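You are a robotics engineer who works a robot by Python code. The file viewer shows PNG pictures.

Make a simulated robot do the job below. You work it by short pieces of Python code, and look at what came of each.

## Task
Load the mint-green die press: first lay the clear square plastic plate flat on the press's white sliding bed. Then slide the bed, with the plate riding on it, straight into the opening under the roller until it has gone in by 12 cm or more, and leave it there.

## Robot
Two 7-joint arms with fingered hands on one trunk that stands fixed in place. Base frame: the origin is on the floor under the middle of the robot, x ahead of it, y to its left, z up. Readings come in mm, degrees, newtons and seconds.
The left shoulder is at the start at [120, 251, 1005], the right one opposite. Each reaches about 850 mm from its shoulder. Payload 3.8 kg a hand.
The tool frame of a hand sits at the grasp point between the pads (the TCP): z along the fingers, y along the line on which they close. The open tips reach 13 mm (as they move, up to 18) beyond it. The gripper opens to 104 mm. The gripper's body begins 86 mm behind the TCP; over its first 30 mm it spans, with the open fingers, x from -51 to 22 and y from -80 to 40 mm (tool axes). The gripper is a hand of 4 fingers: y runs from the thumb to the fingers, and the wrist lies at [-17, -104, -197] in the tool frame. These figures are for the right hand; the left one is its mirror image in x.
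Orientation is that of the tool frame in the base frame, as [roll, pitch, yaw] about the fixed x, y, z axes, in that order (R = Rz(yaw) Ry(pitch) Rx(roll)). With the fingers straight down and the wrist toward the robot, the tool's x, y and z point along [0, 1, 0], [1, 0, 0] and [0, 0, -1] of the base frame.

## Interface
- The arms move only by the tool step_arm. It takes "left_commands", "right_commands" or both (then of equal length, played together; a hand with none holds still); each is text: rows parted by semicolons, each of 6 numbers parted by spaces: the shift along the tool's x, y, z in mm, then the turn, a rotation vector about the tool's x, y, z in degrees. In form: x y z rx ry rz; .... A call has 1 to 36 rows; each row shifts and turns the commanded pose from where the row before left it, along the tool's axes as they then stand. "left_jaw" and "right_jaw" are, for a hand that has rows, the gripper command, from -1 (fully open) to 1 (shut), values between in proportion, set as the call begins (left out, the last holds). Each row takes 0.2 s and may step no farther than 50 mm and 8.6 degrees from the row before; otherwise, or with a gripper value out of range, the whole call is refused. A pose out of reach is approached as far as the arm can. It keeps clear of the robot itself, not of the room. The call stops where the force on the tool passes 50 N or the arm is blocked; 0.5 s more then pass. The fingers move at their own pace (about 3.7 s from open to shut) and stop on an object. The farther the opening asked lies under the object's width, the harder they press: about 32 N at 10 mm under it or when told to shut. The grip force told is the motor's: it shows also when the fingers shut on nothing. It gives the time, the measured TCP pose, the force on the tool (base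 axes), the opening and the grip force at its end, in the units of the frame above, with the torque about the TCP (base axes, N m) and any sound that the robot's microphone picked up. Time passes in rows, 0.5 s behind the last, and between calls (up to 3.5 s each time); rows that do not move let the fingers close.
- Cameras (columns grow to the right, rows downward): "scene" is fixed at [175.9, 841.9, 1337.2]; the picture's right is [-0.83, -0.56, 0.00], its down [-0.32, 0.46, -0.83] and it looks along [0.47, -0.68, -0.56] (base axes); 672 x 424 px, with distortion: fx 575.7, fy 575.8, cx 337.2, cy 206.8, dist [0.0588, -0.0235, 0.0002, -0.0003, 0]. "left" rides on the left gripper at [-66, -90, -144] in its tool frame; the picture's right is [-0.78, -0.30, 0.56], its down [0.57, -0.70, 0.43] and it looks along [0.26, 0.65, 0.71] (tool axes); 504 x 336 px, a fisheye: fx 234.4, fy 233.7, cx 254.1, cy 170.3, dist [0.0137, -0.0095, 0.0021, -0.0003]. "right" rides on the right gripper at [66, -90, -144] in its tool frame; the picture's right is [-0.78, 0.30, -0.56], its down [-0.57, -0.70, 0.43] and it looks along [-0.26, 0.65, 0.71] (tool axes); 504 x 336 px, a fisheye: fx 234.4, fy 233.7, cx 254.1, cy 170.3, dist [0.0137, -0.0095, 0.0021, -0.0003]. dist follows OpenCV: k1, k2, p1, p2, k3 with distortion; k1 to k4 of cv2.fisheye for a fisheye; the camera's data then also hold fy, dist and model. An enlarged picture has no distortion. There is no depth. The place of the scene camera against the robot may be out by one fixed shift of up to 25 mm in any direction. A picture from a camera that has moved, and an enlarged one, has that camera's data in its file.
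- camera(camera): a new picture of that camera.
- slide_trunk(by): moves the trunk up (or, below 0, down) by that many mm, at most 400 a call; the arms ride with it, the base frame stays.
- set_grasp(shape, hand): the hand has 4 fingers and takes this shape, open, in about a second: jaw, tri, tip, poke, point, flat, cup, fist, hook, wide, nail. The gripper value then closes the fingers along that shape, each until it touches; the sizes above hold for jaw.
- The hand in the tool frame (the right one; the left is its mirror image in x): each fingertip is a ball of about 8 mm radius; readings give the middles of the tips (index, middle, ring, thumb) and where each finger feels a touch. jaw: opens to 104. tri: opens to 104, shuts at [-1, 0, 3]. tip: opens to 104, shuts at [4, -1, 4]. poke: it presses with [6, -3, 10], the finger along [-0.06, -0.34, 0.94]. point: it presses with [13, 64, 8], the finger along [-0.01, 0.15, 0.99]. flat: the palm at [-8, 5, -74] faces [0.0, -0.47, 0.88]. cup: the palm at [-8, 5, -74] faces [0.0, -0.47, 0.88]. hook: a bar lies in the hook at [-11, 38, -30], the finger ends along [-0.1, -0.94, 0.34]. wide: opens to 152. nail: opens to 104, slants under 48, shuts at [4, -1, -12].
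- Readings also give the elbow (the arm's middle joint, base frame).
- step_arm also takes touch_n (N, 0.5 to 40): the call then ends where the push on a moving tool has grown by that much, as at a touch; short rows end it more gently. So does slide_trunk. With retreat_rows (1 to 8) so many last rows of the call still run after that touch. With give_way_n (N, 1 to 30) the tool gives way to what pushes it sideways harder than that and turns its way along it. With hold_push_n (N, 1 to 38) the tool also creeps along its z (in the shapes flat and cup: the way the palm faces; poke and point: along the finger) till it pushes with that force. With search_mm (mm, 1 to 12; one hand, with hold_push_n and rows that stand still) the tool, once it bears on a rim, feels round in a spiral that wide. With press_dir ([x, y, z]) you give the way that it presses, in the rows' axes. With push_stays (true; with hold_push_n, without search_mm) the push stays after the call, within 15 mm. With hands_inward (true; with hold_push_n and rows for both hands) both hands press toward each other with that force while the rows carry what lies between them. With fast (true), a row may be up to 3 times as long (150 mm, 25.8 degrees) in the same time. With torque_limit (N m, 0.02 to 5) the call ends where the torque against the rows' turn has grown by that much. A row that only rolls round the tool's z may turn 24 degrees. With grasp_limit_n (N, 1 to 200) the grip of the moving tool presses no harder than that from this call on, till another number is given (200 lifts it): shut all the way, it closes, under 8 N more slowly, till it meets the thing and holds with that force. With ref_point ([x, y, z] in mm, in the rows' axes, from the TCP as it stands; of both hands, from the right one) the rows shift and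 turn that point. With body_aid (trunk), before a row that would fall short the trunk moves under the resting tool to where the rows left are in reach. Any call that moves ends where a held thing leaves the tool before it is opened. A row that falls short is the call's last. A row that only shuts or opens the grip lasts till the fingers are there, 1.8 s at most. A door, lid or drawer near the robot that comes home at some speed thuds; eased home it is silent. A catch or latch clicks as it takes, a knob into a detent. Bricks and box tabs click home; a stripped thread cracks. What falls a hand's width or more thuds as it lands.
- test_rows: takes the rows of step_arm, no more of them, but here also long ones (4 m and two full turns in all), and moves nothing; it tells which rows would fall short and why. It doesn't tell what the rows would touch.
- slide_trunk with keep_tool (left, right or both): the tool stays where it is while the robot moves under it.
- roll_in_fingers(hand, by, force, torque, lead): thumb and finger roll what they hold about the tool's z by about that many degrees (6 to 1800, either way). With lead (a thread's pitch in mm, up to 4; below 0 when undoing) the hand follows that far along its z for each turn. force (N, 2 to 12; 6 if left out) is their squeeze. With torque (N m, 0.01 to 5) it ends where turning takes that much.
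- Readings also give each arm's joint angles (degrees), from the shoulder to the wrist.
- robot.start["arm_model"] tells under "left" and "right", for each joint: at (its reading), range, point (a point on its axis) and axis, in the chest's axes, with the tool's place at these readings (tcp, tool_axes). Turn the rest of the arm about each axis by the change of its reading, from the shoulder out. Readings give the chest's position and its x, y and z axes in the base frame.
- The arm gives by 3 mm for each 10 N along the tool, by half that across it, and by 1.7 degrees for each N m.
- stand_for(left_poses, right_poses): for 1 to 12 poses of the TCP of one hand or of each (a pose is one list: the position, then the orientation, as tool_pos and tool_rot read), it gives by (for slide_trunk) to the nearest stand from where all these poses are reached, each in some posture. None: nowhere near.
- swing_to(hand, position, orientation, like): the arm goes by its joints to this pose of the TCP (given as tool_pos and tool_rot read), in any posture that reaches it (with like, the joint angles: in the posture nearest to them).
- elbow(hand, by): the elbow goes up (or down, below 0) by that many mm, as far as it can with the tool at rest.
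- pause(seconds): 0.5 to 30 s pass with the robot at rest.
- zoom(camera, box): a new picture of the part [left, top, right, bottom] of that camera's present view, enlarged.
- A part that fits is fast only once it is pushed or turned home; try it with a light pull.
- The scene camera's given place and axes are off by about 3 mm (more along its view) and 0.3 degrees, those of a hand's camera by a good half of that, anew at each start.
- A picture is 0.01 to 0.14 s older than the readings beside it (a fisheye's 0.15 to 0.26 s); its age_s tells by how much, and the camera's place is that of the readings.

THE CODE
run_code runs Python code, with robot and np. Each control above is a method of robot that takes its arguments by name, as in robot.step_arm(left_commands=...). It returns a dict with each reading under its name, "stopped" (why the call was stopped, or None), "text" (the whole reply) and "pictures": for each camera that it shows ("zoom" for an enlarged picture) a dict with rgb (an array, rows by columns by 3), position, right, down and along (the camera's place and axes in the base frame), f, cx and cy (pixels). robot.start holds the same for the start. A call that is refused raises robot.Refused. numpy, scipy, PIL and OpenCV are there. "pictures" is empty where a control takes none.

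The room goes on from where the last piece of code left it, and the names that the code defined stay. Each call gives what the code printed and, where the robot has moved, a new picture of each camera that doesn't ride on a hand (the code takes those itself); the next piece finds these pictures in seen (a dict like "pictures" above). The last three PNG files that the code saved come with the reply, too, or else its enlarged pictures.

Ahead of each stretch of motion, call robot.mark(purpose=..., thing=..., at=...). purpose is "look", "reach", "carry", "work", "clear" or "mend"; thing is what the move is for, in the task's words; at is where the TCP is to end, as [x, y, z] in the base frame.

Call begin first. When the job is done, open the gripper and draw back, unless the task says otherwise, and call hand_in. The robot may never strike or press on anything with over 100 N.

Request:
begin()

```text
The code runs in /workdir/runs/start0.
time: 0.0
left_tool_pos: [405.2, 439.4, 1044.8]
left_tool_rot: [-179.9, -0.1, 90.0]
left_contact_force: [-0.6, 0.1, -0.9]
left_wrist_torque: [-0.01, 0.02, 0.02]
left_gripper_width: 103.4
left_gripper_force: 0.0
left_shape: jaw
left_fingertips: [[-11.7, 59.1, 3.1], [11.0, 59.6, 4.0], [35.7, 59.3, -0.1], [0.1, -59.8, 0.6]]
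left_joint angles: [30.8, 88.0, 39.4, 120.5, 97.3, -106.1, 30.4]
left_elbow: [139.3, 574.7, 1018.4]
right_tool_pos: [595.7, 47.5, 1015.9]
right_tool_rot: [-179.8, 0.1, 90.0]
right_contact_force: [0.0, 0.7, -0.4]
right_wrist_torque: [0.01, 0.02, 0.0]
right_gripper_width: 103.6
right_gripper_force: 0.0
right_shape: jaw
right_fingertips: [[12.0, 58.9, 3.1], [-11.1, 59.6, 3.6], [-35.0, 59.3, -0.4], [0.1, -60.1, 0.6]]
right_joint angles: [108.8, -3.1, -53.8, 82.2, 46.4, -115.7, 63.4]
right_elbow: [440.1, -210.5, 1041.1]
trunk travel left (down, up): [-160.0, 596.0]
chest position: [105.4, 2.3, 1009.5]
chest axes: [[0.9624, -0.0007, -0.2717], [0.0002, 1.0, -0.0017], [0.2717, 0.0016, 0.9624]]
at 0 s; pictures: scene
```

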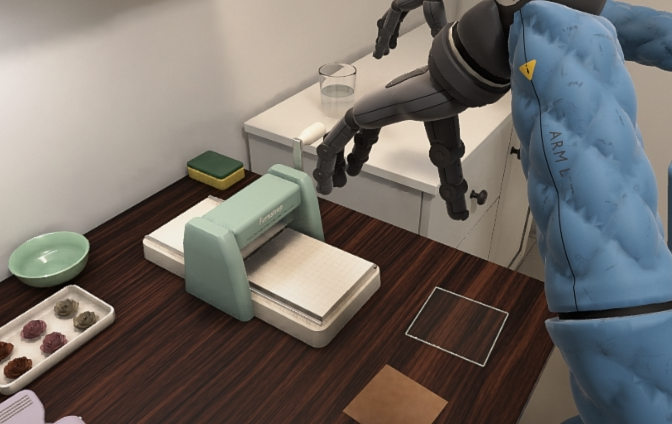

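```python
from PIL import Image
import json
print(robot.start.keys())
print(json.dumps(robot.start['arm_model'],default=str))
def save(p,name,scale=1):
    im=Image.fromarray(np.asarray(p['rgb']).astype(np.uint8))
    if scale!=1: im=im.resize((int(im.width*scale),int(im.height*scale)),Image.LANCZOS)
    im.save(name)
S=robot.camera(camera='scene')['pictures']['scene']
print({k:v for k,v in S.items() if k!='rgb'})
L0=robot.camera(camera='left')['pictures']['left']
R0=robot.camera(camera='right')['pictures']['right']
print({k:v for k,v in L0.items() if k!='rgb'})
print({k:v for k,v in R0.items() if k!='rgb'})
save(S,'s.png',2);save(L0,'l.png',2);save(R0,'r.png',2)
```

```text
dict_keys(['stopped', 'text', 'time', 'left_tool_pos', 'left_tool_rot', 'left_contact_force', 'left_wrist_torque', 'left_gripper_width', 'left_gripper_force', 'left_shape', 'left_fingertips', 'left_joint angles', 'left_elbow', 'right_tool_pos', 'right_tool_rot', 'right_contact_force', 'right_wrist_torque', 'right_gripper_width', 'right_gripper_force', 'right_shape', 'right_fingertips', 'right_joint angles', 'right_elbow', 'trunk travel left (down, up)', 'chest position', 'chest axes', 'pictures', 'arm_model'])
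{"left": {"at": [30.81, 87.96, 39.42, 120.48, 97.34, -106.06, 30.43], "range": [[-66.0, 170.0], [-23.0, 147.0], [-147.0, 147.0], [2.0, 144.0], [-164.0, 164.0], [-115.0, 115.0], [-172.0, 172.0]], "point": [[15.4, 179.9, 0.4], [15.4, 248.9, 0.5], [17.1, 345.6, -2.3], [31.1, 571.8, 19.1], [63.1, 551.0, 111.2], [119.6, 452.1, 278.5], [163.5, 452.3, 245.3]], "axis": [[0.0005, -1.0, -0.0017], [0.8567, -0.0005, 0.5158], [-0.0179, -0.9994, 0.0289], [0.9423, -0.0265, -0.3338], [-0.2791, 0.4887, -0.8266], [-0.304, -0.8615, -0.4067], [-0.7981, -0.0028, 0.6025]], "slides": [false, false, false, false, false, false, false], "tcp": [274.1, 436.0, 118.1], "tool_axes": [[-0.0014, 1.0, 0.0028], [0.9615, 0.0006, 0.2748], [0.2748, 0.0031, -0.9615]]}, "right": {"at": [108.84, -3.06, -53.81, 82.2, 46.43, -115.7, 63.45], "range": [[-66.0, 170.0], [-23.0, 147.0], [-147.0, 147.0], [2.0, 144.0], [-164.0, 164.0], [-115.0, 115.0], [-172.0, 172.0]], "point": [[15.6, -183.4, -0.2], [15.6, -252.4, -0.3], [106.9, -247.2, 31.3], [312.9, -211.4, 121.1], [331.6, -136.4, 184.2], [310.6, 26.4, 302.4], [354.5, 26.5, 269.3]], "axis": [[0.0005, -1.0, -0.0017], [0.327, 0.0017, -0.945], [0.9437, 0.0533, 0.3266], [-0.2338, -0.591, 0.7721], [-0.104, 0.8047, 0.5845], [0.5393, -0.4481, 0.713], [0.7981, 0.0018, -0.6025]], "slides": [false, false, false, false, false, false, false], "tcp": [465.0, 43.7, 142.2], "tool_axes": [[-0.0007, 1.0, 0.0021], [0.9615, 0.0001, 0.2748], [0.2748, 0.0022, -0.9615]]}}
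{'position': array([ 175.9,  841.9, 1337.2]), 'right': array([-0.8269, -0.5623,  0.    ]), 'down': array([-0.316 ,  0.4646, -0.8272]), 'along': array([ 0.4652, -0.684 , -0.5619]), 'f': 575.7, 'cx': 337.2, 'cy': 206.8, 'fy': 575.8, 'dist': array([ 0.0588, -0.0235,  0.0002, -0.0003,  0.    ]), 'model': 'radial', 'age_s': 0.043}
{'position': array([ 314.6,  372.6, 1187.9]), 'right': array([-0.2962, -0.7766, -0.556 ]), 'down': array([-0.7011,  0.5721, -0.4257]), 'along': array([ 0.6487,  0.2637, -0.7139]), 'f': 234.4, 'cx': 254.1, 'cy': 170.3, 'fy': 233.7, 'dist': array([ 0.0137, -0.0095,  0.0021, -0.0003]), 'model': 'fisheye', 'age_s': 0.178}
{'position': array([ 506. ,  114.6, 1159.9]), 'right': array([ 0.2973, -0.7749,  0.5578]), 'down': array([-0.7011, -0.5738, -0.4234]), 'along': array([ 0.6481, -0.2653, -0.7139]), 'f': 234.4, 'cx': 254.1, 'cy': 170.3, 'fy': 233.7, 'dist': array([ 0.0137, -0.0095,  0.0021, -0.0003]), 'model': 'fisheye', 'age_s': 0.22}
at 0 s; pictures: s.png, l.png, r.png
```

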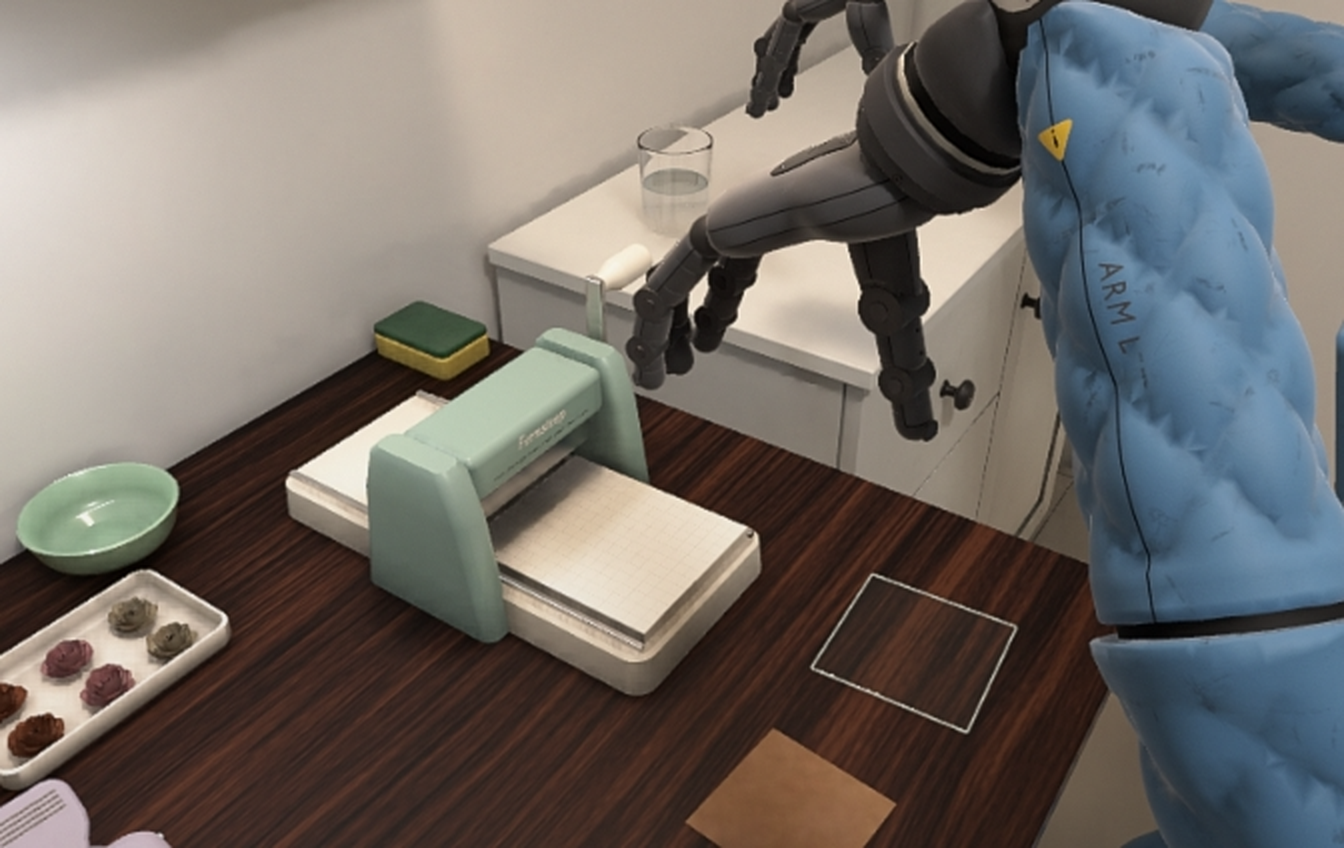

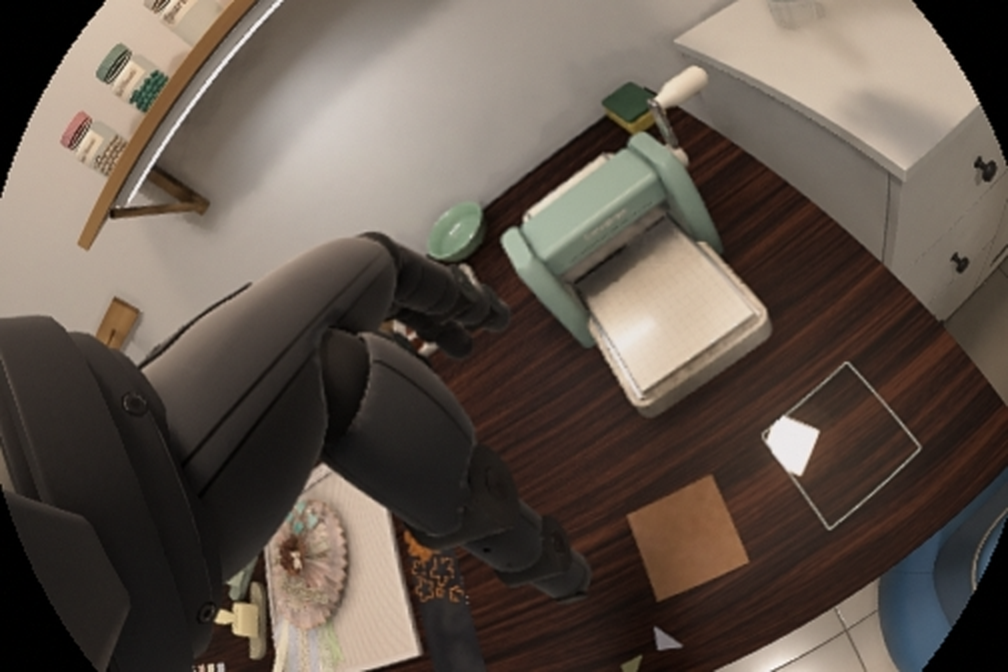

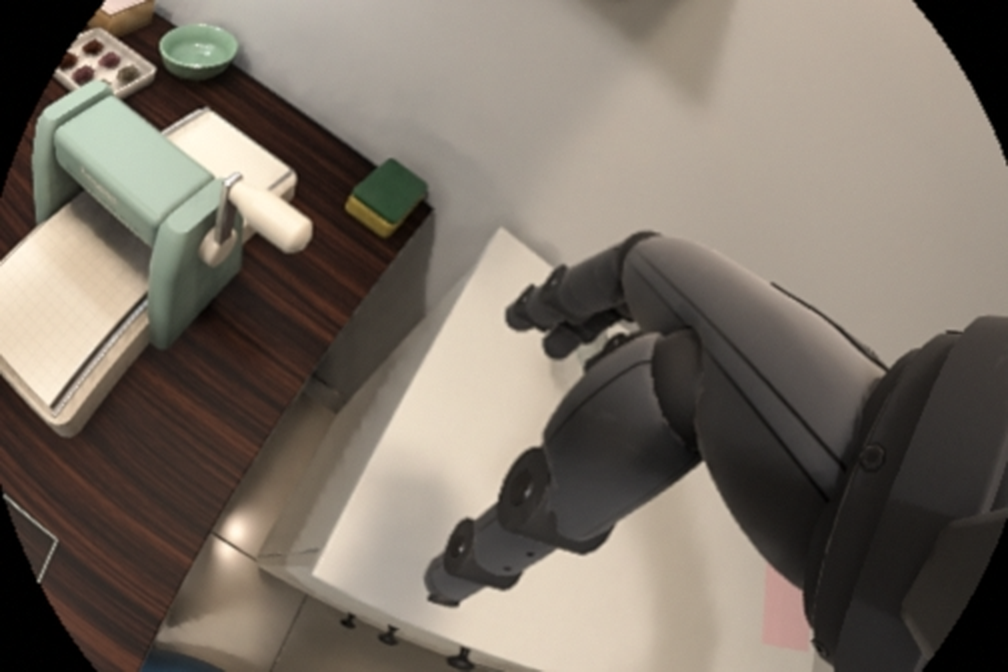

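```python
Z1=robot.zoom(camera='scene',box=[390,270,530,380])['pictures']['zoom']
Z2=robot.zoom(camera='scene',box=[225,205,395,355])['pictures']['zoom']
Z3=robot.zoom(camera='left',box=[370,170,475,275])['pictures']['zoom']
for z in (Z1,Z2,Z3): print(z['rgb'].shape,{k:v for k,v in z.items() if k!='rgb'})
save(Z1,'z1.png');save(Z2,'z2.png');save(Z3,'z3.png')
```

```text
(422, 672, 3) {'position': array([ 175.9,  841.9, 1337.2]), 'right': array([-0.8269, -0.5623,  0.    ]), 'down': array([-0.316 ,  0.4646, -0.8272]), 'along': array([ 0.4652, -0.684 , -0.5619]), 'f': 2221.7, 'cx': -134.9, 'cy': -242.2, 'age_s': 0.043}
(422, 672, 3) {'position': array([ 175.9,  841.9, 1337.2]), 'right': array([-0.8269, -0.5623,  0.    ]), 'down': array([-0.316 ,  0.4646, -0.8272]), 'along': array([ 0.4652, -0.684 , -0.5619]), 'f': 1627.6, 'cx': 412.5, 'cy': 5.0, 'age_s': 0.043}
(504, 504, 3) {'position': array([ 314.6,  372.6, 1187.9]), 'right': array([-0.2962, -0.7766, -0.556 ]), 'down': array([-0.7011,  0.5721, -0.4257]), 'along': array([ 0.6487,  0.2637, -0.7139]), 'f': 508.3, 'cx': -273.2, 'cy': 67.5, 'age_s': 0.178}
at 0 s; pictures: z1.png, z2.png, z3.png
```

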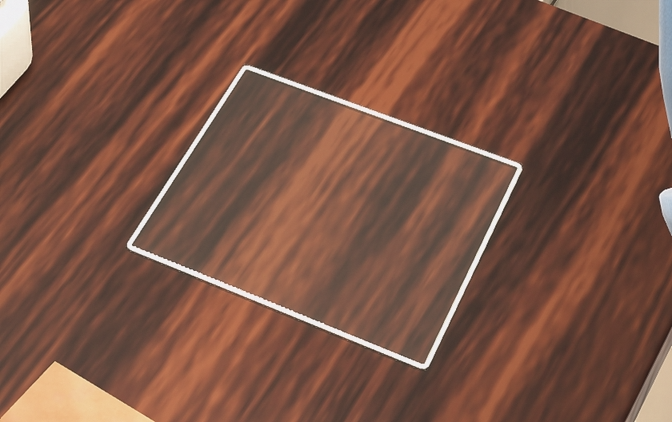

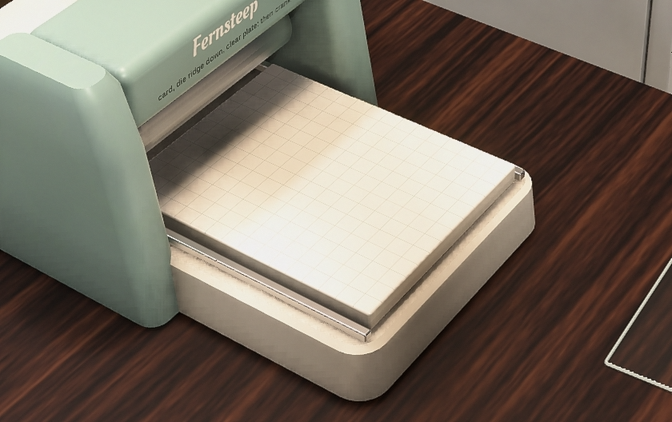

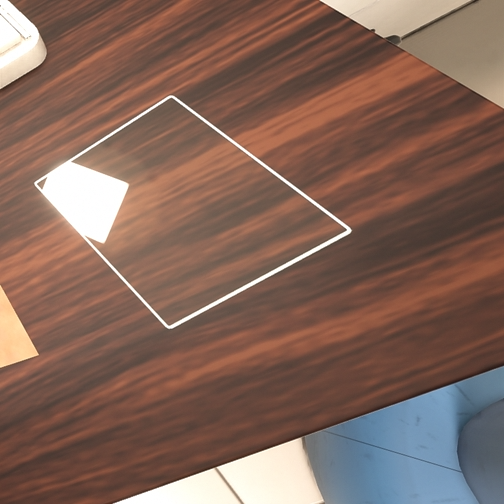

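```python
import cv2
np.set_printoptions(precision=1,suppress=True)
def ray(p,u,v):
    fx=p['f'];fy=p.get('fy',fx)
    K=np.array([[fx,0,p['cx']],[0,fy,p['cy']],[0,0,1.]])
    pt=np.array([[[u,v]]],float)
    m=p.get('model')
    if m=='fisheye': n=cv2.fisheye.undistortPoints(pt,K,np.array(p['dist'],float))[0,0]
    elif m=='radial': n=cv2.undistortPoints(pt,K,np.array(p['dist'],float))[0,0]
    else: n=[(u-p['cx'])/fx,(v-p['cy'])/fy]
    d=n[0]*np.array(p['right'])+n[1]*np.array(p['down'])+np.array(p['along'])
    return np.array(p['position'],float),d/np.linalg.norm(d)
def tri(*rs):
    A=np.zeros((3,3));b=np.zeros(3)
    for o,d in rs:
        M=np.eye(3)-np.outer(d,d);A+=M;b+=M@o
    x=np.linalg.solve(A,b)
    return x,[round(float(np.linalg.norm(np.cross(x-o,d))),1) for o,d in rs]
def onz(r,z):
    o,d=r;return o+d*(z-o[2])/d[2]
def proj(p,X):
    X=np.atleast_2d(X).astype(float)-p['position']
    c=np.stack([X@p['right'],X@p['down'],X@p['along']],1)
    fx=p['f'];fy=p.get('fy',fx)
    K=np.array([[fx,0,p['cx']],[0,fy,p['cy']],[0,0,1.]])
    m=p.get('model')
    if m=='fisheye': return cv2.fisheye.projectPoints(c[None],np.zeros(3),np.zeros(3),K,np.array(p['dist'],float))[0][0]
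    return cv2.projectPoints(c,np.zeros(3),np.zeros(3),K,np.array(p['dist'],float) if m=='radial' else np.zeros(5))[0][:,0]
a=[(245,65),(522,166),(427,368),(127,246)];b=[(171,95),(352,231),(169,328),(34,184)]
P=[]
for u,v in zip(a,b):
    x,e=tri(ray(Z1,*u),ray(Z3,*v));print(x,e);P.append(x)
P=np.array(P);print(np.linalg.norm(P-np.roll(P,1,0),axis=1))
Z4=robot.zoom(camera='left',box=[275,95,395,215])['pictures']['zoom']
Z5=robot.zoom(camera='right',box=[0,80,130,230])['pictures']['zoom']
Z6=robot.zoom(camera='scene',box=[130,150,340,290])['pictures']['zoom']
save(Z4,'z1.png',2);save(Z5,'z2.png',2);save(Z6,'z3.png',2)
```

```text
[423.2 240.2 769.6] [11.5, 11.5]
[319.  228.2 761. ] [12.4, 12.4]
[312.  333.8 760. ] [12.6, 12.6]
[416.7 343.7 766.3] [11.2, 11.2]
[103.7 105.2 105.8 105.4]
at 0 s; pictures: z1.png, z2.png, z3.png
```

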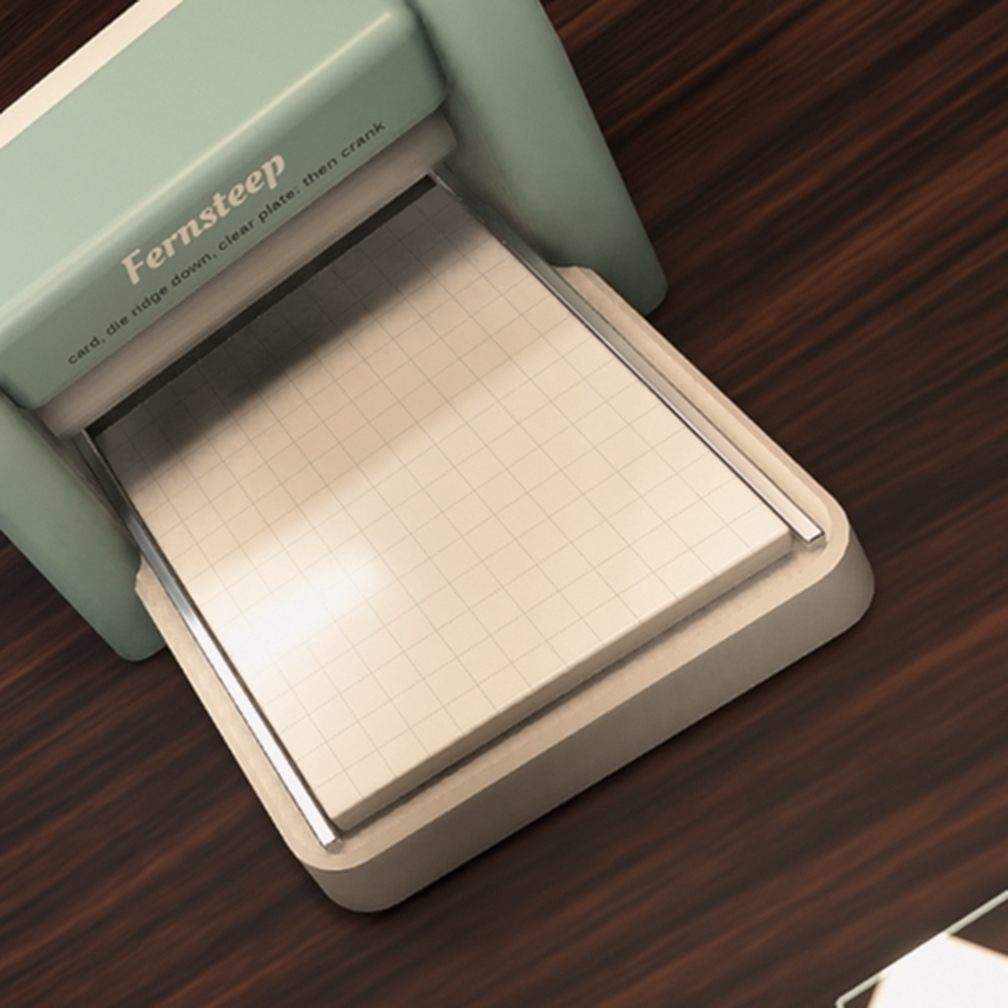

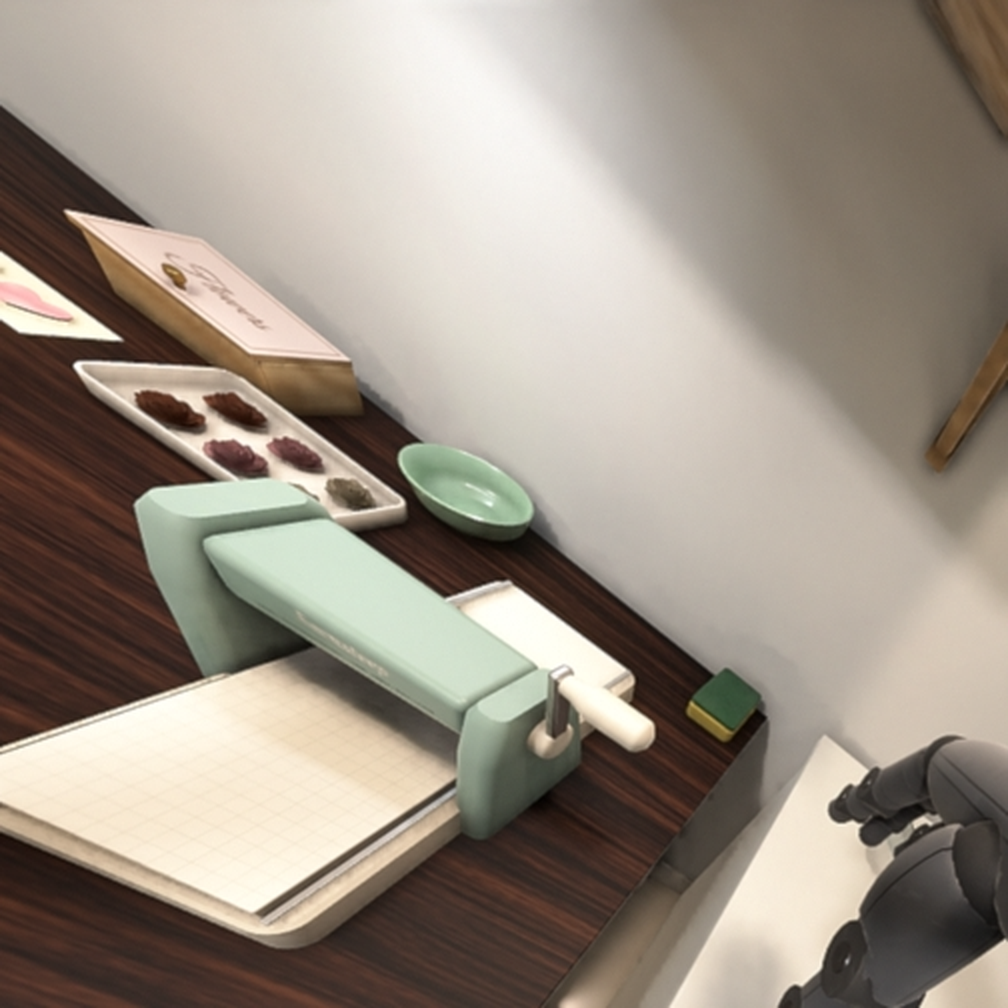

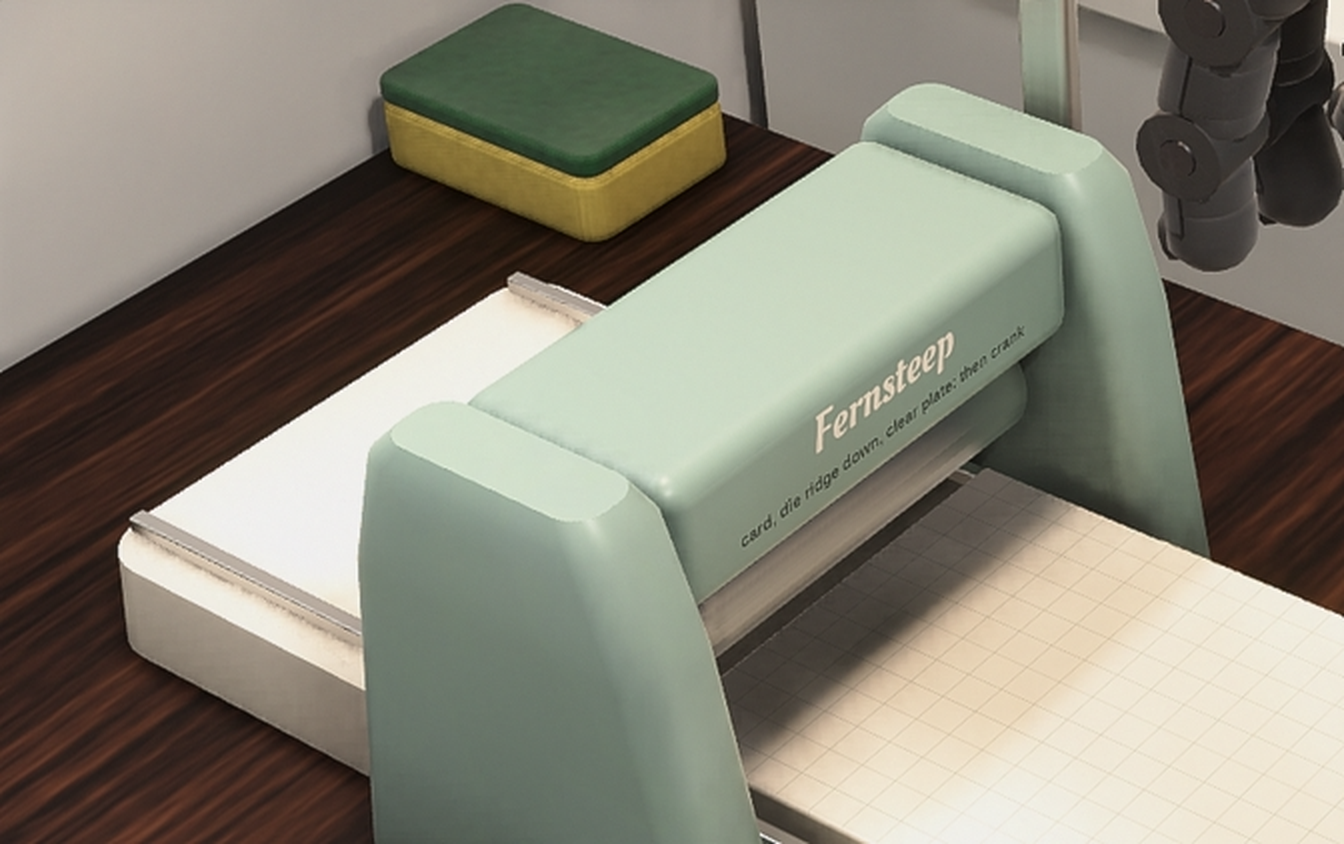

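```python
Z7=robot.zoom(camera='right',box=[0,235,60,295])['pictures']['zoom']
Z8=robot.zoom(camera='right',box=[0,160,65,225])['pictures']['zoom']
Z9=robot.zoom(camera='right',box=[75,40,160,125])['pictures']['zoom']
save(Z7,'z1.png',2);save(Z8,'z2.png',2);save(Z9,'z3.png',2)
```

```text
at 0 s; pictures: z1.png, z2.png, z3.png
```

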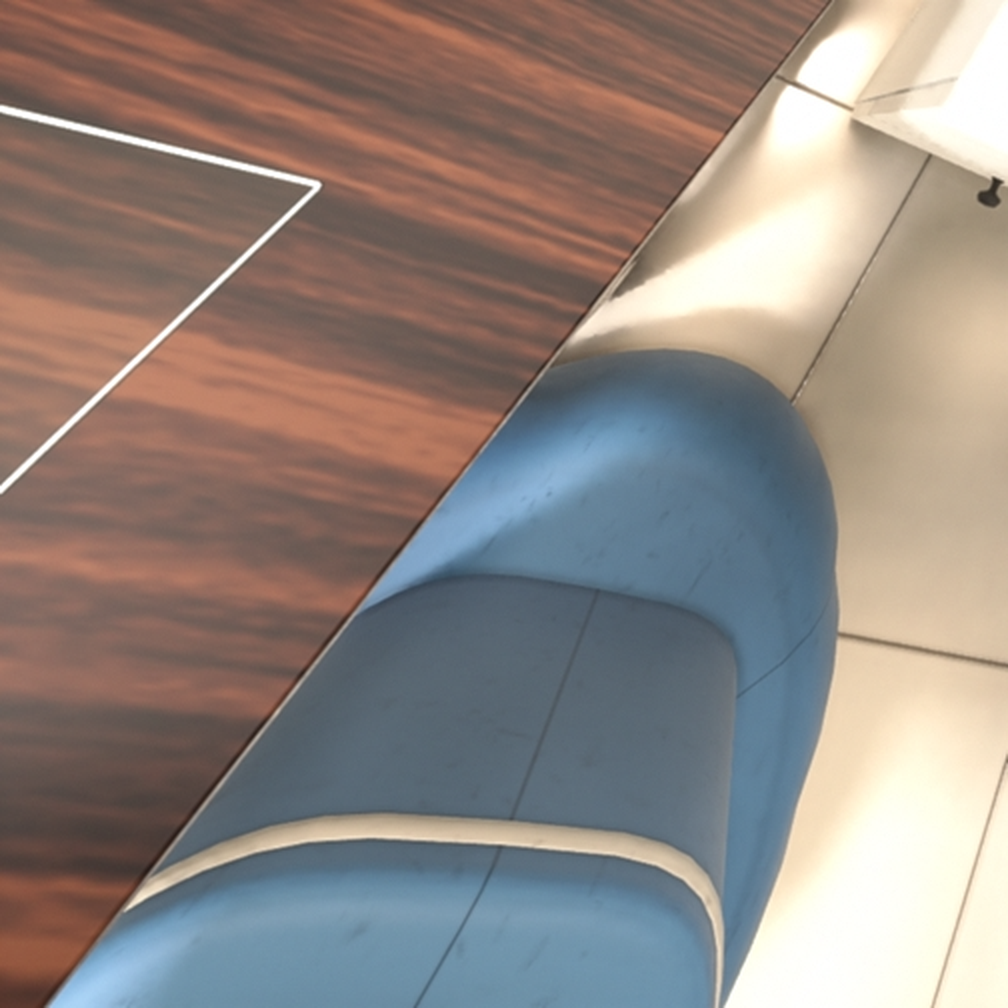

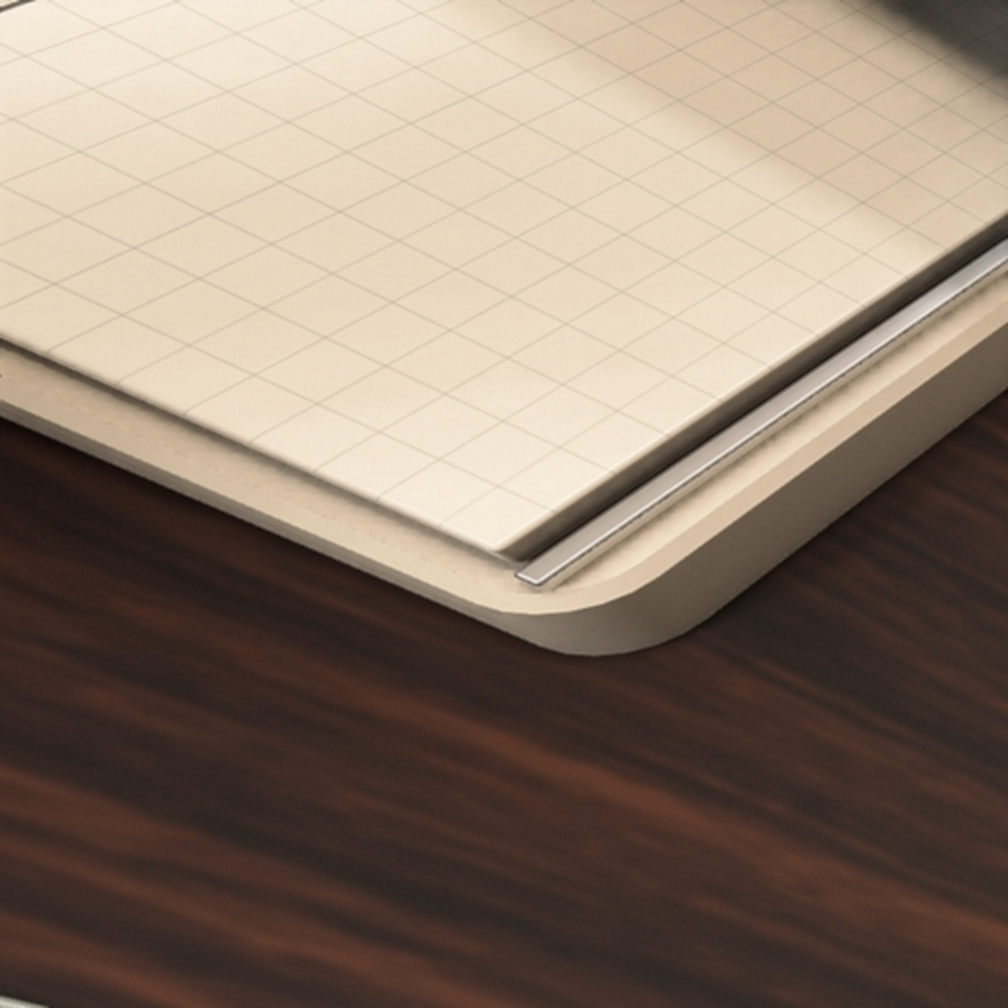

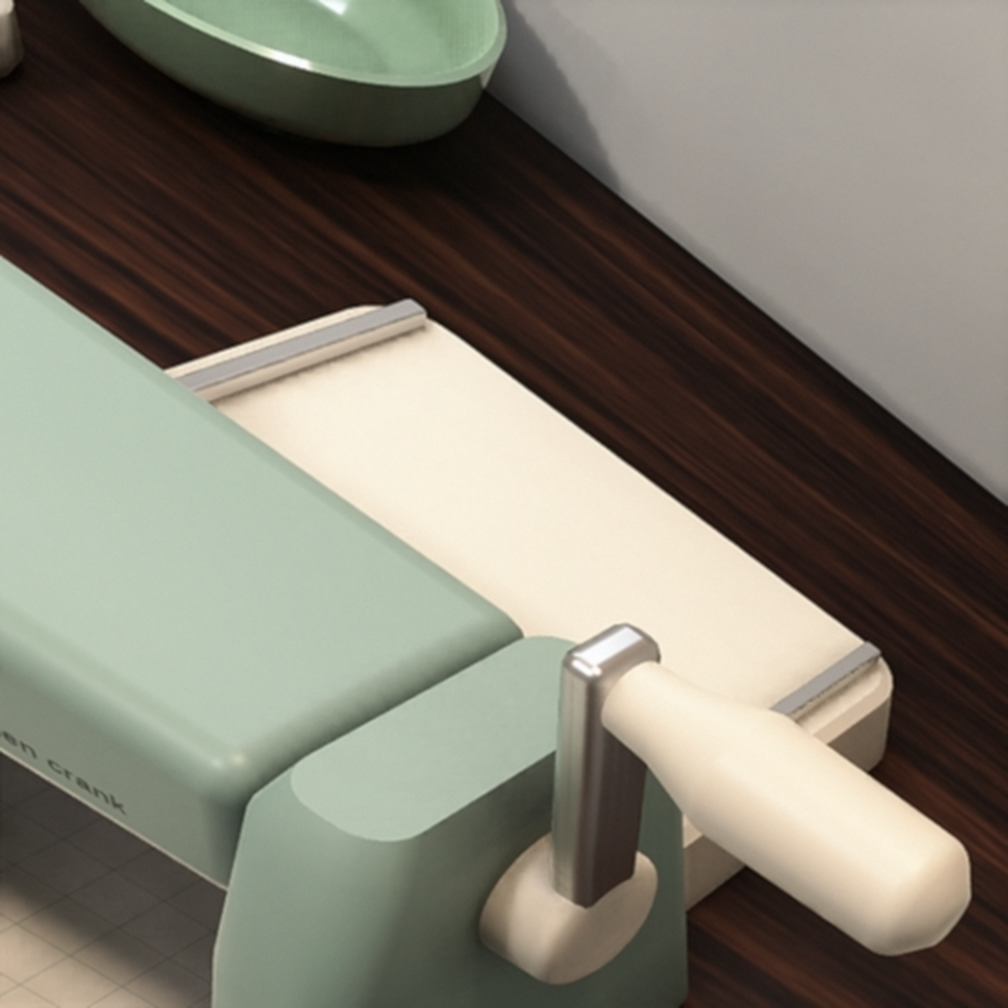

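```python
Z10=robot.zoom(camera='scene',box=[290,255,400,335])['pictures']['zoom']
Z11=robot.zoom(camera='scene',box=[455,335,510,370])['pictures']['zoom']
Z12=robot.zoom(camera='scene',box=[235,205,310,265])['pictures']['zoom']
save(Z10,'z1.png',2);save(Z11,'z2.png',2);save(Z12,'z3.png',2)
print(Z10['f'],Z11['f'],Z12['f'])
```

```text
3052.8 6981.0 4057.8
at 0 s; pictures: z1.png, z2.png, z3.png
```

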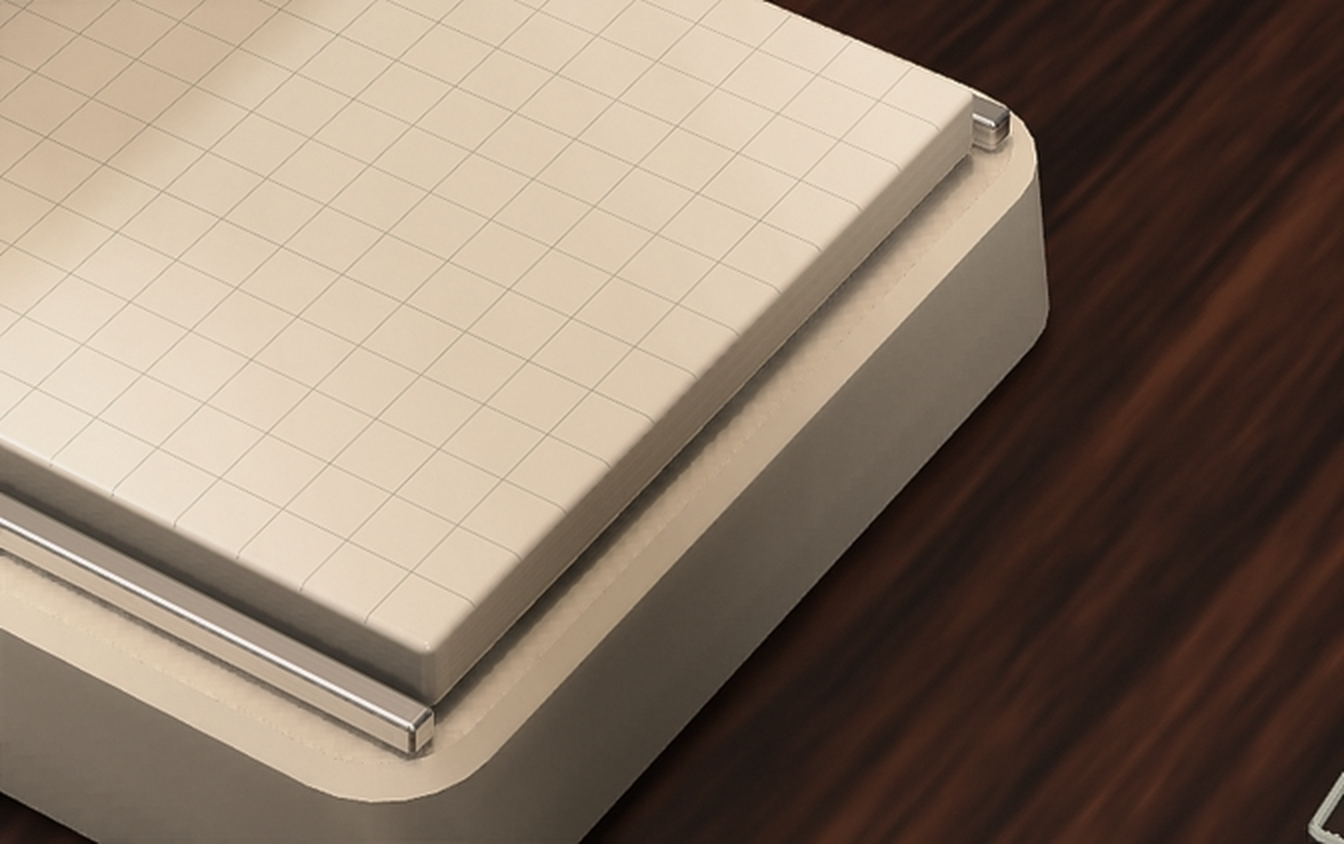

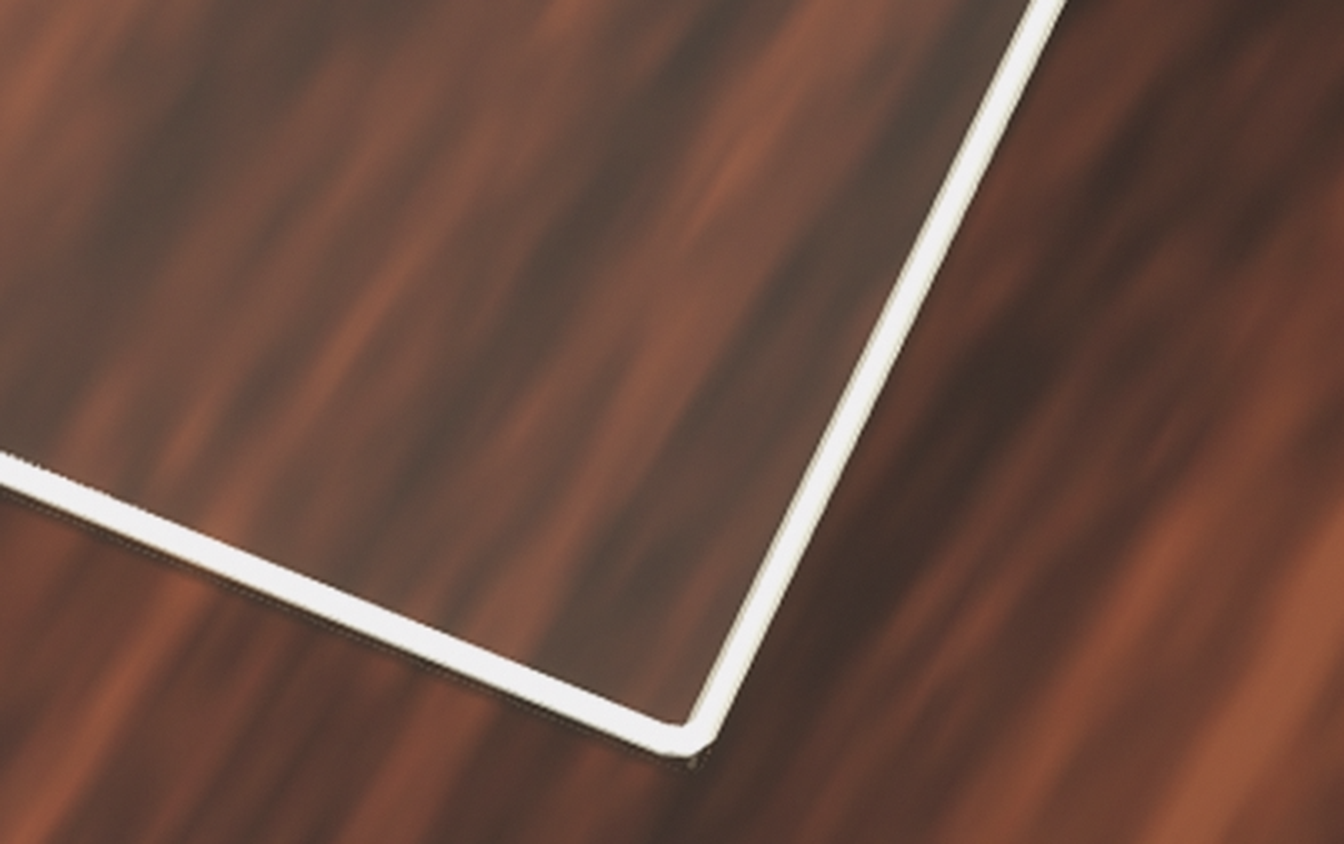

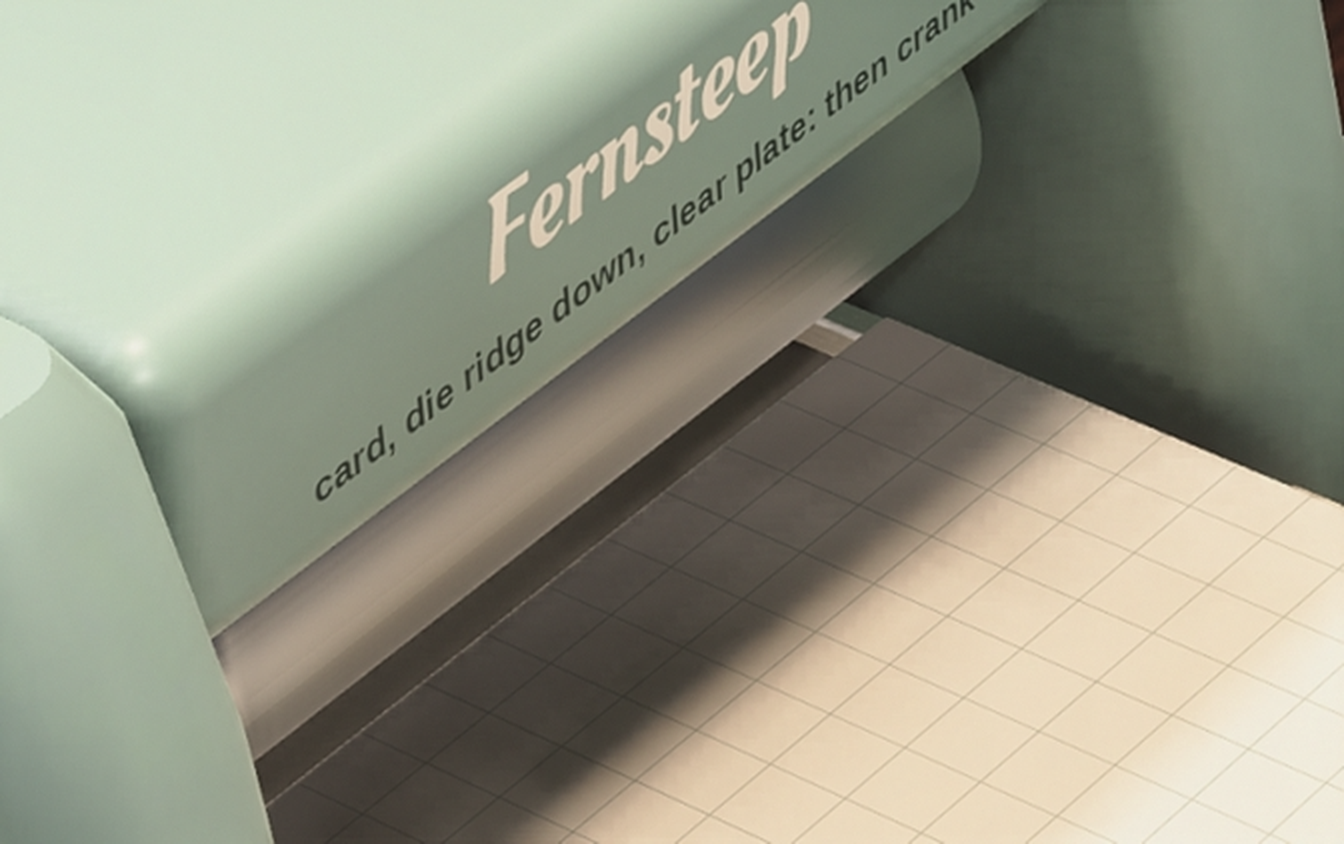

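```python
from scipy.optimize import least_squares
from scipy.spatial.transform import Rotation as Rot
h=lambda u,v:(u/2-.25,v/2-.25)
obs={
'A':[('s',Z1,(245,65)),('l',Z3,(171,95))],
'B':[('s',Z1,(522,166)),('l',Z3,(352,231)),('r',Z7,h(323,184))],
'C':[('s',Z1,(427,368)),('l',Z3,(169,328))],
'D':[('s',Z1,(127,246)),('l',Z3,(34,184))],
'bNR':[('s',Z10,h(972,95)),('l',Z4,h(790,531)),('r',Z8,h(500,550))],
'bNL':[('s',Z10,h(428,652)),('l',Z4,h(332,820))],
'bFR':[('s',Z12,h(886,318)),('l',Z4,h(437,186))],
'rNR':[('s',Z10,h(1001,117)),('l',Z4,h(815,538)),('r',Z8,h(526,579))],
'rNL':[('s',Z10,h(423,718)),('l',Z4,h(329,843))],
'rFL':[('s',Z6,h(137,514)),('r',Z9,h(418,305))],
'rFR':[('s',Z6,h(514,274)),('r',Z9,h(873,647))],
'k':[('s',Z6,h(1025,334)),('l',Z4,h(385,129)),('r',Z9,h(126,814))],
'c':[('s',Z12,h(320,500)),('l',Z4,h(72,364))],
'F':[('s',Z12,h(491,283)),('l',Z4,h(130,285))],
}
names=list(obs)
rays={n:[(c,ray(p,*uv)) for c,p,uv in obs[n]] for n in names}
def unpack(x):
    cam={c:(x[i*6:i*6+3],Rot.from_rotvec(np.radians(x[i*6+3:i*6+6]))) for i,c in enumerate('slr')}
    return cam,dict(zip(names,x[18:].reshape(-1,3)))
def res(x):
    cam,X=unpack(x);r=[]
    for n in names:
        for c,(o,d) in rays[n]:
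            v=X[n]-o-cam[c][0];r+=list(np.cross(v,cam[c][1].apply(d))/0.5)
    r+=list(x[0:3]/20)+list(x[3:6]/0.3)+list(x[6:9]/1.8)+list(x[9:12]/.2)+list(x[12:15]/1.8)+list(x[15:18]/.2)
    for g in (['A','B','C','D'],['bNR','bNL','bFR'],['rNR','rNL','rFL','rFR']):
        z=np.array([X[k][2] for k in g]);r+=list((z-z.mean())/0.4)
    return np.array(r)
x0=np.concatenate([np.zeros(18)]+[tri(*[r for c,r in rays[n]])[0] for n in names])
sol=least_squares(res,x0);cam,X=unpack(sol.x)
print(sol.cost,np.round(sol.x[:18].reshape(3,6),2).tolist())
for n in names: print(n,X[n])
P=np.array([X[k] for k in 'ABCD']);print(np.linalg.norm(P-np.roll(P,1,0),axis=1),P.mean(0))
def cray(c,p,u,v):
    o,d=ray(p,u,v);return o+cam[c][0],cam[c][1].apply(d)
print('bFL',onz(cray('l',Z4,*h(94,438)),X['bNL'][2]))
for a,b in (('rFL','rNL'),('rFR','rNR'),('bFR','bNR'),('A','B'),('D','C'),('D','A'),('C','B'),('bNL','bNR')):
    d=X[a]-X[b];print(a,b,np.linalg.norm(d),np.degrees(np.arctan2(d[1],d[0])))
zt=P[:,2].mean()-2
print('table edge',onz(cray('l',Z3,503,367),zt),onz(cray('l',Z3,115,503),zt),onz(cray('s',S,543,282),zt),onz(cray('s',S,517,422),zt),onz(cray('s',S,250,172),zt))
print('card',[onz(cray('l',L0,*h(*uv)),zt) for uv in ((712,474),(748,561),(657,601),(627,516))])
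print('press top',tri(cray('s',Z6,*h(1050,210)),cray('r',Z9,*h(222,770)),cray('l',Z4,*h(395,10))))
print('crank top',tri(cray('s',S,*h(594,279)),cray('r',Z9,*h(608,648)),cray('l',L0,*h(655,104))))
print('crank end',tri(cray('s',S,*h(642,254)),cray('r',Z9,*h(925,900)),cray('l',L0,*h(700,75))))
```

```text
3400.940668935702 [[91.82, -247.79, -104.06, 1.13, -3.93, 0.56], [33.7, -35.28, -32.53, -1.26, -2.0, 0.01], [-34.44, 37.29, 33.38, 1.84, 5.42, 0.13]]
A [431.9 249.7 901.8]
B [376.5 247.8 899.6]
C [363.5 309.6 901.8]
D [426.6 313.3 902.3]
bNR [464.6 284.8 940.7]
bNL [469.8 357.2 939.9]
bFR [562.5 283.5 940.6]
rNR [463.4 282.1 937.1]
rNL [468.8 359.6 936.4]
rFL [672.5 355.3 938.2]
rFR [675.2 270.2 935.8]
k [550.6 288.9 971.5]
c [542.8 349.9 976.2]
F [542.1 335.6 982.5]
[63.8 55.5 63.3 63.2] [399.6 280.1 901.4]
bFL [562.1 356.4 939.9]
rFL rNL 203.68881392550313 -1.2107484139292775
rFR rNR 212.14492979928318 -3.200353902069285
bFR bNR 97.82646367563704 -0.7535481964936261
A B 55.46121644403613 1.9440239719860655
D C 63.222176977462624 3.294650790223565
D A 63.841366416184 94.7752379388334
C B 63.26499466376262 101.90728804598369
bNL bNR 72.53158322376453 85.88497954213827
table edge [326.5 248.8 899.4] [327.  358.9 899.4] [359.3 194.  899.4] [328.8 338.6 899.4] [718.3 170.2 899.4]
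card [array([424.5, 348.6, 899.4]), array([372.2, 353.9, 899.4]), array([376.3, 406.2, 899.4]), array([428.7, 402. , 899.4])]
press top (array([554.8, 278.4, 985.6]), [5.3, 5.0, 2.9])
crank top (array([ 579.5,  249.6, 1010.8]), [8.2, 9.3, 5.5])
crank end (array([ 583.8,  208.8, 1004. ]), [8.3, 5.8, 6.5])
at 0 s; pictures: none, as the robot has not moved
```

```python
import itertools
for n in names:
    for (c1,r1),(c2,r2) in itertools.combinations(rays[n],2):
        print(n,c1,c2,*tri(r1,r2))
for z in (Z4,Z5,Z6,Z7,Z8,Z9,Z10,Z12): print(z['rgb'].shape,z['f'],z['cx'],z['cy'],z['along'])
```

```text
A s l [423.2 240.2 769.6] [11.5, 11.5]
B s l [319.  228.2 761. ] [12.4, 12.4]
B s r [373.7 222.7 737.7] [65.0, 65.0]
B l r [382.3 232.  710.9] [52.2, 52.2]
C s l [312.  333.8 760. ] [12.6, 12.6]
D s l [416.7 343.7 766.3] [11.2, 11.2]
bNR s l [497.9 290.7 813.6] [9.8, 9.8]
bNR s r [508.  279.5 797.7] [11.6, 11.6]
bNR l r [518.9 286.2 794.1] [0.1, 0.1]
bNL s l [500.6 412.6 809. ] [9.7, 9.7]
bFR s l [646.3 293.4 818.4] [7.6, 7.6]
rNR s l [495.7 286.8 808.1] [10.0, 10.0]
rNR s r [505.7 275.2 791.7] [11.6, 11.6]
rNR l r [516.8 282.  788.1] [0.3, 0.3]
rNL s l [498.7 416.9 802.7] [10.0, 10.0]
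rFL s r [839.9 409.4 794.2] [8.2, 8.2]
rFR s r [836.4 274.2 797.5] [8.2, 8.2]
k s l [621.1 304.8 875. ] [6.8, 6.8]
k s r [638.7 290.  860.3] [9.9, 9.9]
k l r [652.1 298.9 854.1] [0.2, 0.2]
c s l [626.3 400.9 870.1] [7.2, 7.2]
F s l [624.5 376.6 881.9] [7.2, 7.2]
(504, 504, 3) 810.6 -72.7 317.2 [ 0.6  0.3 -0.7]
(504, 504, 3) 193.6 415.0 415.0 [ 0.6 -0.3 -0.7]
(422, 672, 3) 1739.0 642.2 171.4 [ 0.5 -0.7 -0.6]
(504, 504, 3) 284.7 610.3 -106.7 [ 0.6 -0.3 -0.7]
(504, 504, 3) 561.2 1084.7 156.0 [ 0.6 -0.3 -0.7]
(504, 504, 3) 743.8 822.9 629.2 [ 0.6 -0.3 -0.7]
(422, 672, 3) 3052.8 294.5 -255.3 [ 0.5 -0.7 -0.6]
(422, 672, 3) 4057.8 791.2 12.7 [ 0.5 -0.7 -0.6]
at 0 s; pictures: none, as the robot has not moved
```

```python
obs['A'].append(obs['B'].pop())
rays={n:[(c,ray(p,*uv)) for c,p,uv in obs[n]] for n in names}
x0=np.concatenate([np.zeros(18)]+[tri(*[r for c,r in rays[n]])[0] for n in names])
sol=least_squares(res,x0);cam,X=unpack(sol.x)
print(sol.cost,np.round(sol.x[:18].reshape(3,6),2).tolist())
for n in names: print(n,X[n])
P=np.array([X[k] for k in 'ABCD']);print(np.linalg.norm(P-np.roll(P,1,0),axis=1),P.mean(0))
print('bFL',onz(cray('l',Z4,*h(94,438)),X['bNL'][2]))
for a,b in (('rFL','rNL'),('rFR','rNR'),('bFR','bNR'),('A','B'),('D','C'),('D','A'),('C','B'),('bNL','bNR')):
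    d=X[a]-X[b];print(a,b,np.linalg.norm(d),np.degrees(np.arctan2(d[1],d[0])))
zt=P[:,2].mean()-2
print('table edge',onz(cray('l',Z3,503,367),zt),onz(cray('l',Z3,115,503),zt),onz(cray('s',S,543,282),zt),onz(cray('s',S,517,422),zt),onz(cray('s',S,250,172),zt))
print('card',[onz(cray('l',L0,*h(*uv)),zt) for uv in ((712,474),(748,561),(657,601),(627,516))])
print('press top',tri(cray('s',Z6,*h(1050,210)),cray('r',Z9,*h(222,770)),cray('l',Z4,*h(395,10))))
print('crank top',tri(cray('s',S,*h(594,279)),cray('r',Z9,*h(608,648)),cray('l',L0,*h(655,104))))
print('crank end',tri(cray('s',S,*h(642,254)),cray('r',Z9,*h(925,900)),cray('l',L0,*h(700,75))))
```

```text
3.7912433749957724 [[20.24, 7.14, 0.03, 0.22, -0.1, 0.07], [-0.13, -0.22, 0.8, -0.09, 0.09, 0.01], [-0.04, 0.16, -0.81, -0.02, 0.02, -0.02]]
A [439.3 234.6 752.5]
B [330.6 227.3 752.6]
C [323.2 335.1 752.5]
D [431.4 343.3 752.6]
bNR [518.6 285.6 794.7]
bNL [518.7 414.5 794.8]
bFR [677.8 285.8 794.9]
rNR [516.4 281.2 788.6]
rNL [516.5 419.  788.6]
rFL [855.3 419.  788.6]
rFR [854.9 281.2 788.7]
k [651.5 298.2 854.5]
c [651.9 401.7 854.4]
F [651.5 375.8 865.3]
[109.  108.9 108.  108.5] [381.1 285.1 752.5]
bFL [678.7 413.9 794.8]
rFL rNL 338.75685856027377 -0.001623523090626305
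rFR rNR 338.45789384335063 -0.011421197410001378
bFR bNR 159.178906664726 0.09598319000043844
A B 108.94380844905112 3.833487773389613
D C 108.51760149811572 4.346422196666098
D A 109.00543925090105 94.13304662653955
C B 108.03258717584316 93.90737870725657
bNL bNR 128.9325942950271 89.97293382833686
table edge [261.4 230.2 750.5] [261.9 418.5 750.5] [312.3 132.5 750.5] [260.7 388.5 750.5] [894.4 135.4 750.5]
card [array([427.8, 400.4, 750.5]), array([339.5, 409.7, 750.5]), array([346.6, 499.4, 750.5]), array([435.5, 491.4, 750.5])]
press top (array([655.3, 281.8, 881.3]), [0.4, 0.7, 1.0])
crank top (array([685.8, 240.2, 929. ]), [1.4, 0.8, 2.0])
crank end (array([684.7, 180.9, 925.8]), [0.7, 0.8, 0.5])
at 0 s; pictures: none, as the robot has not moved
```

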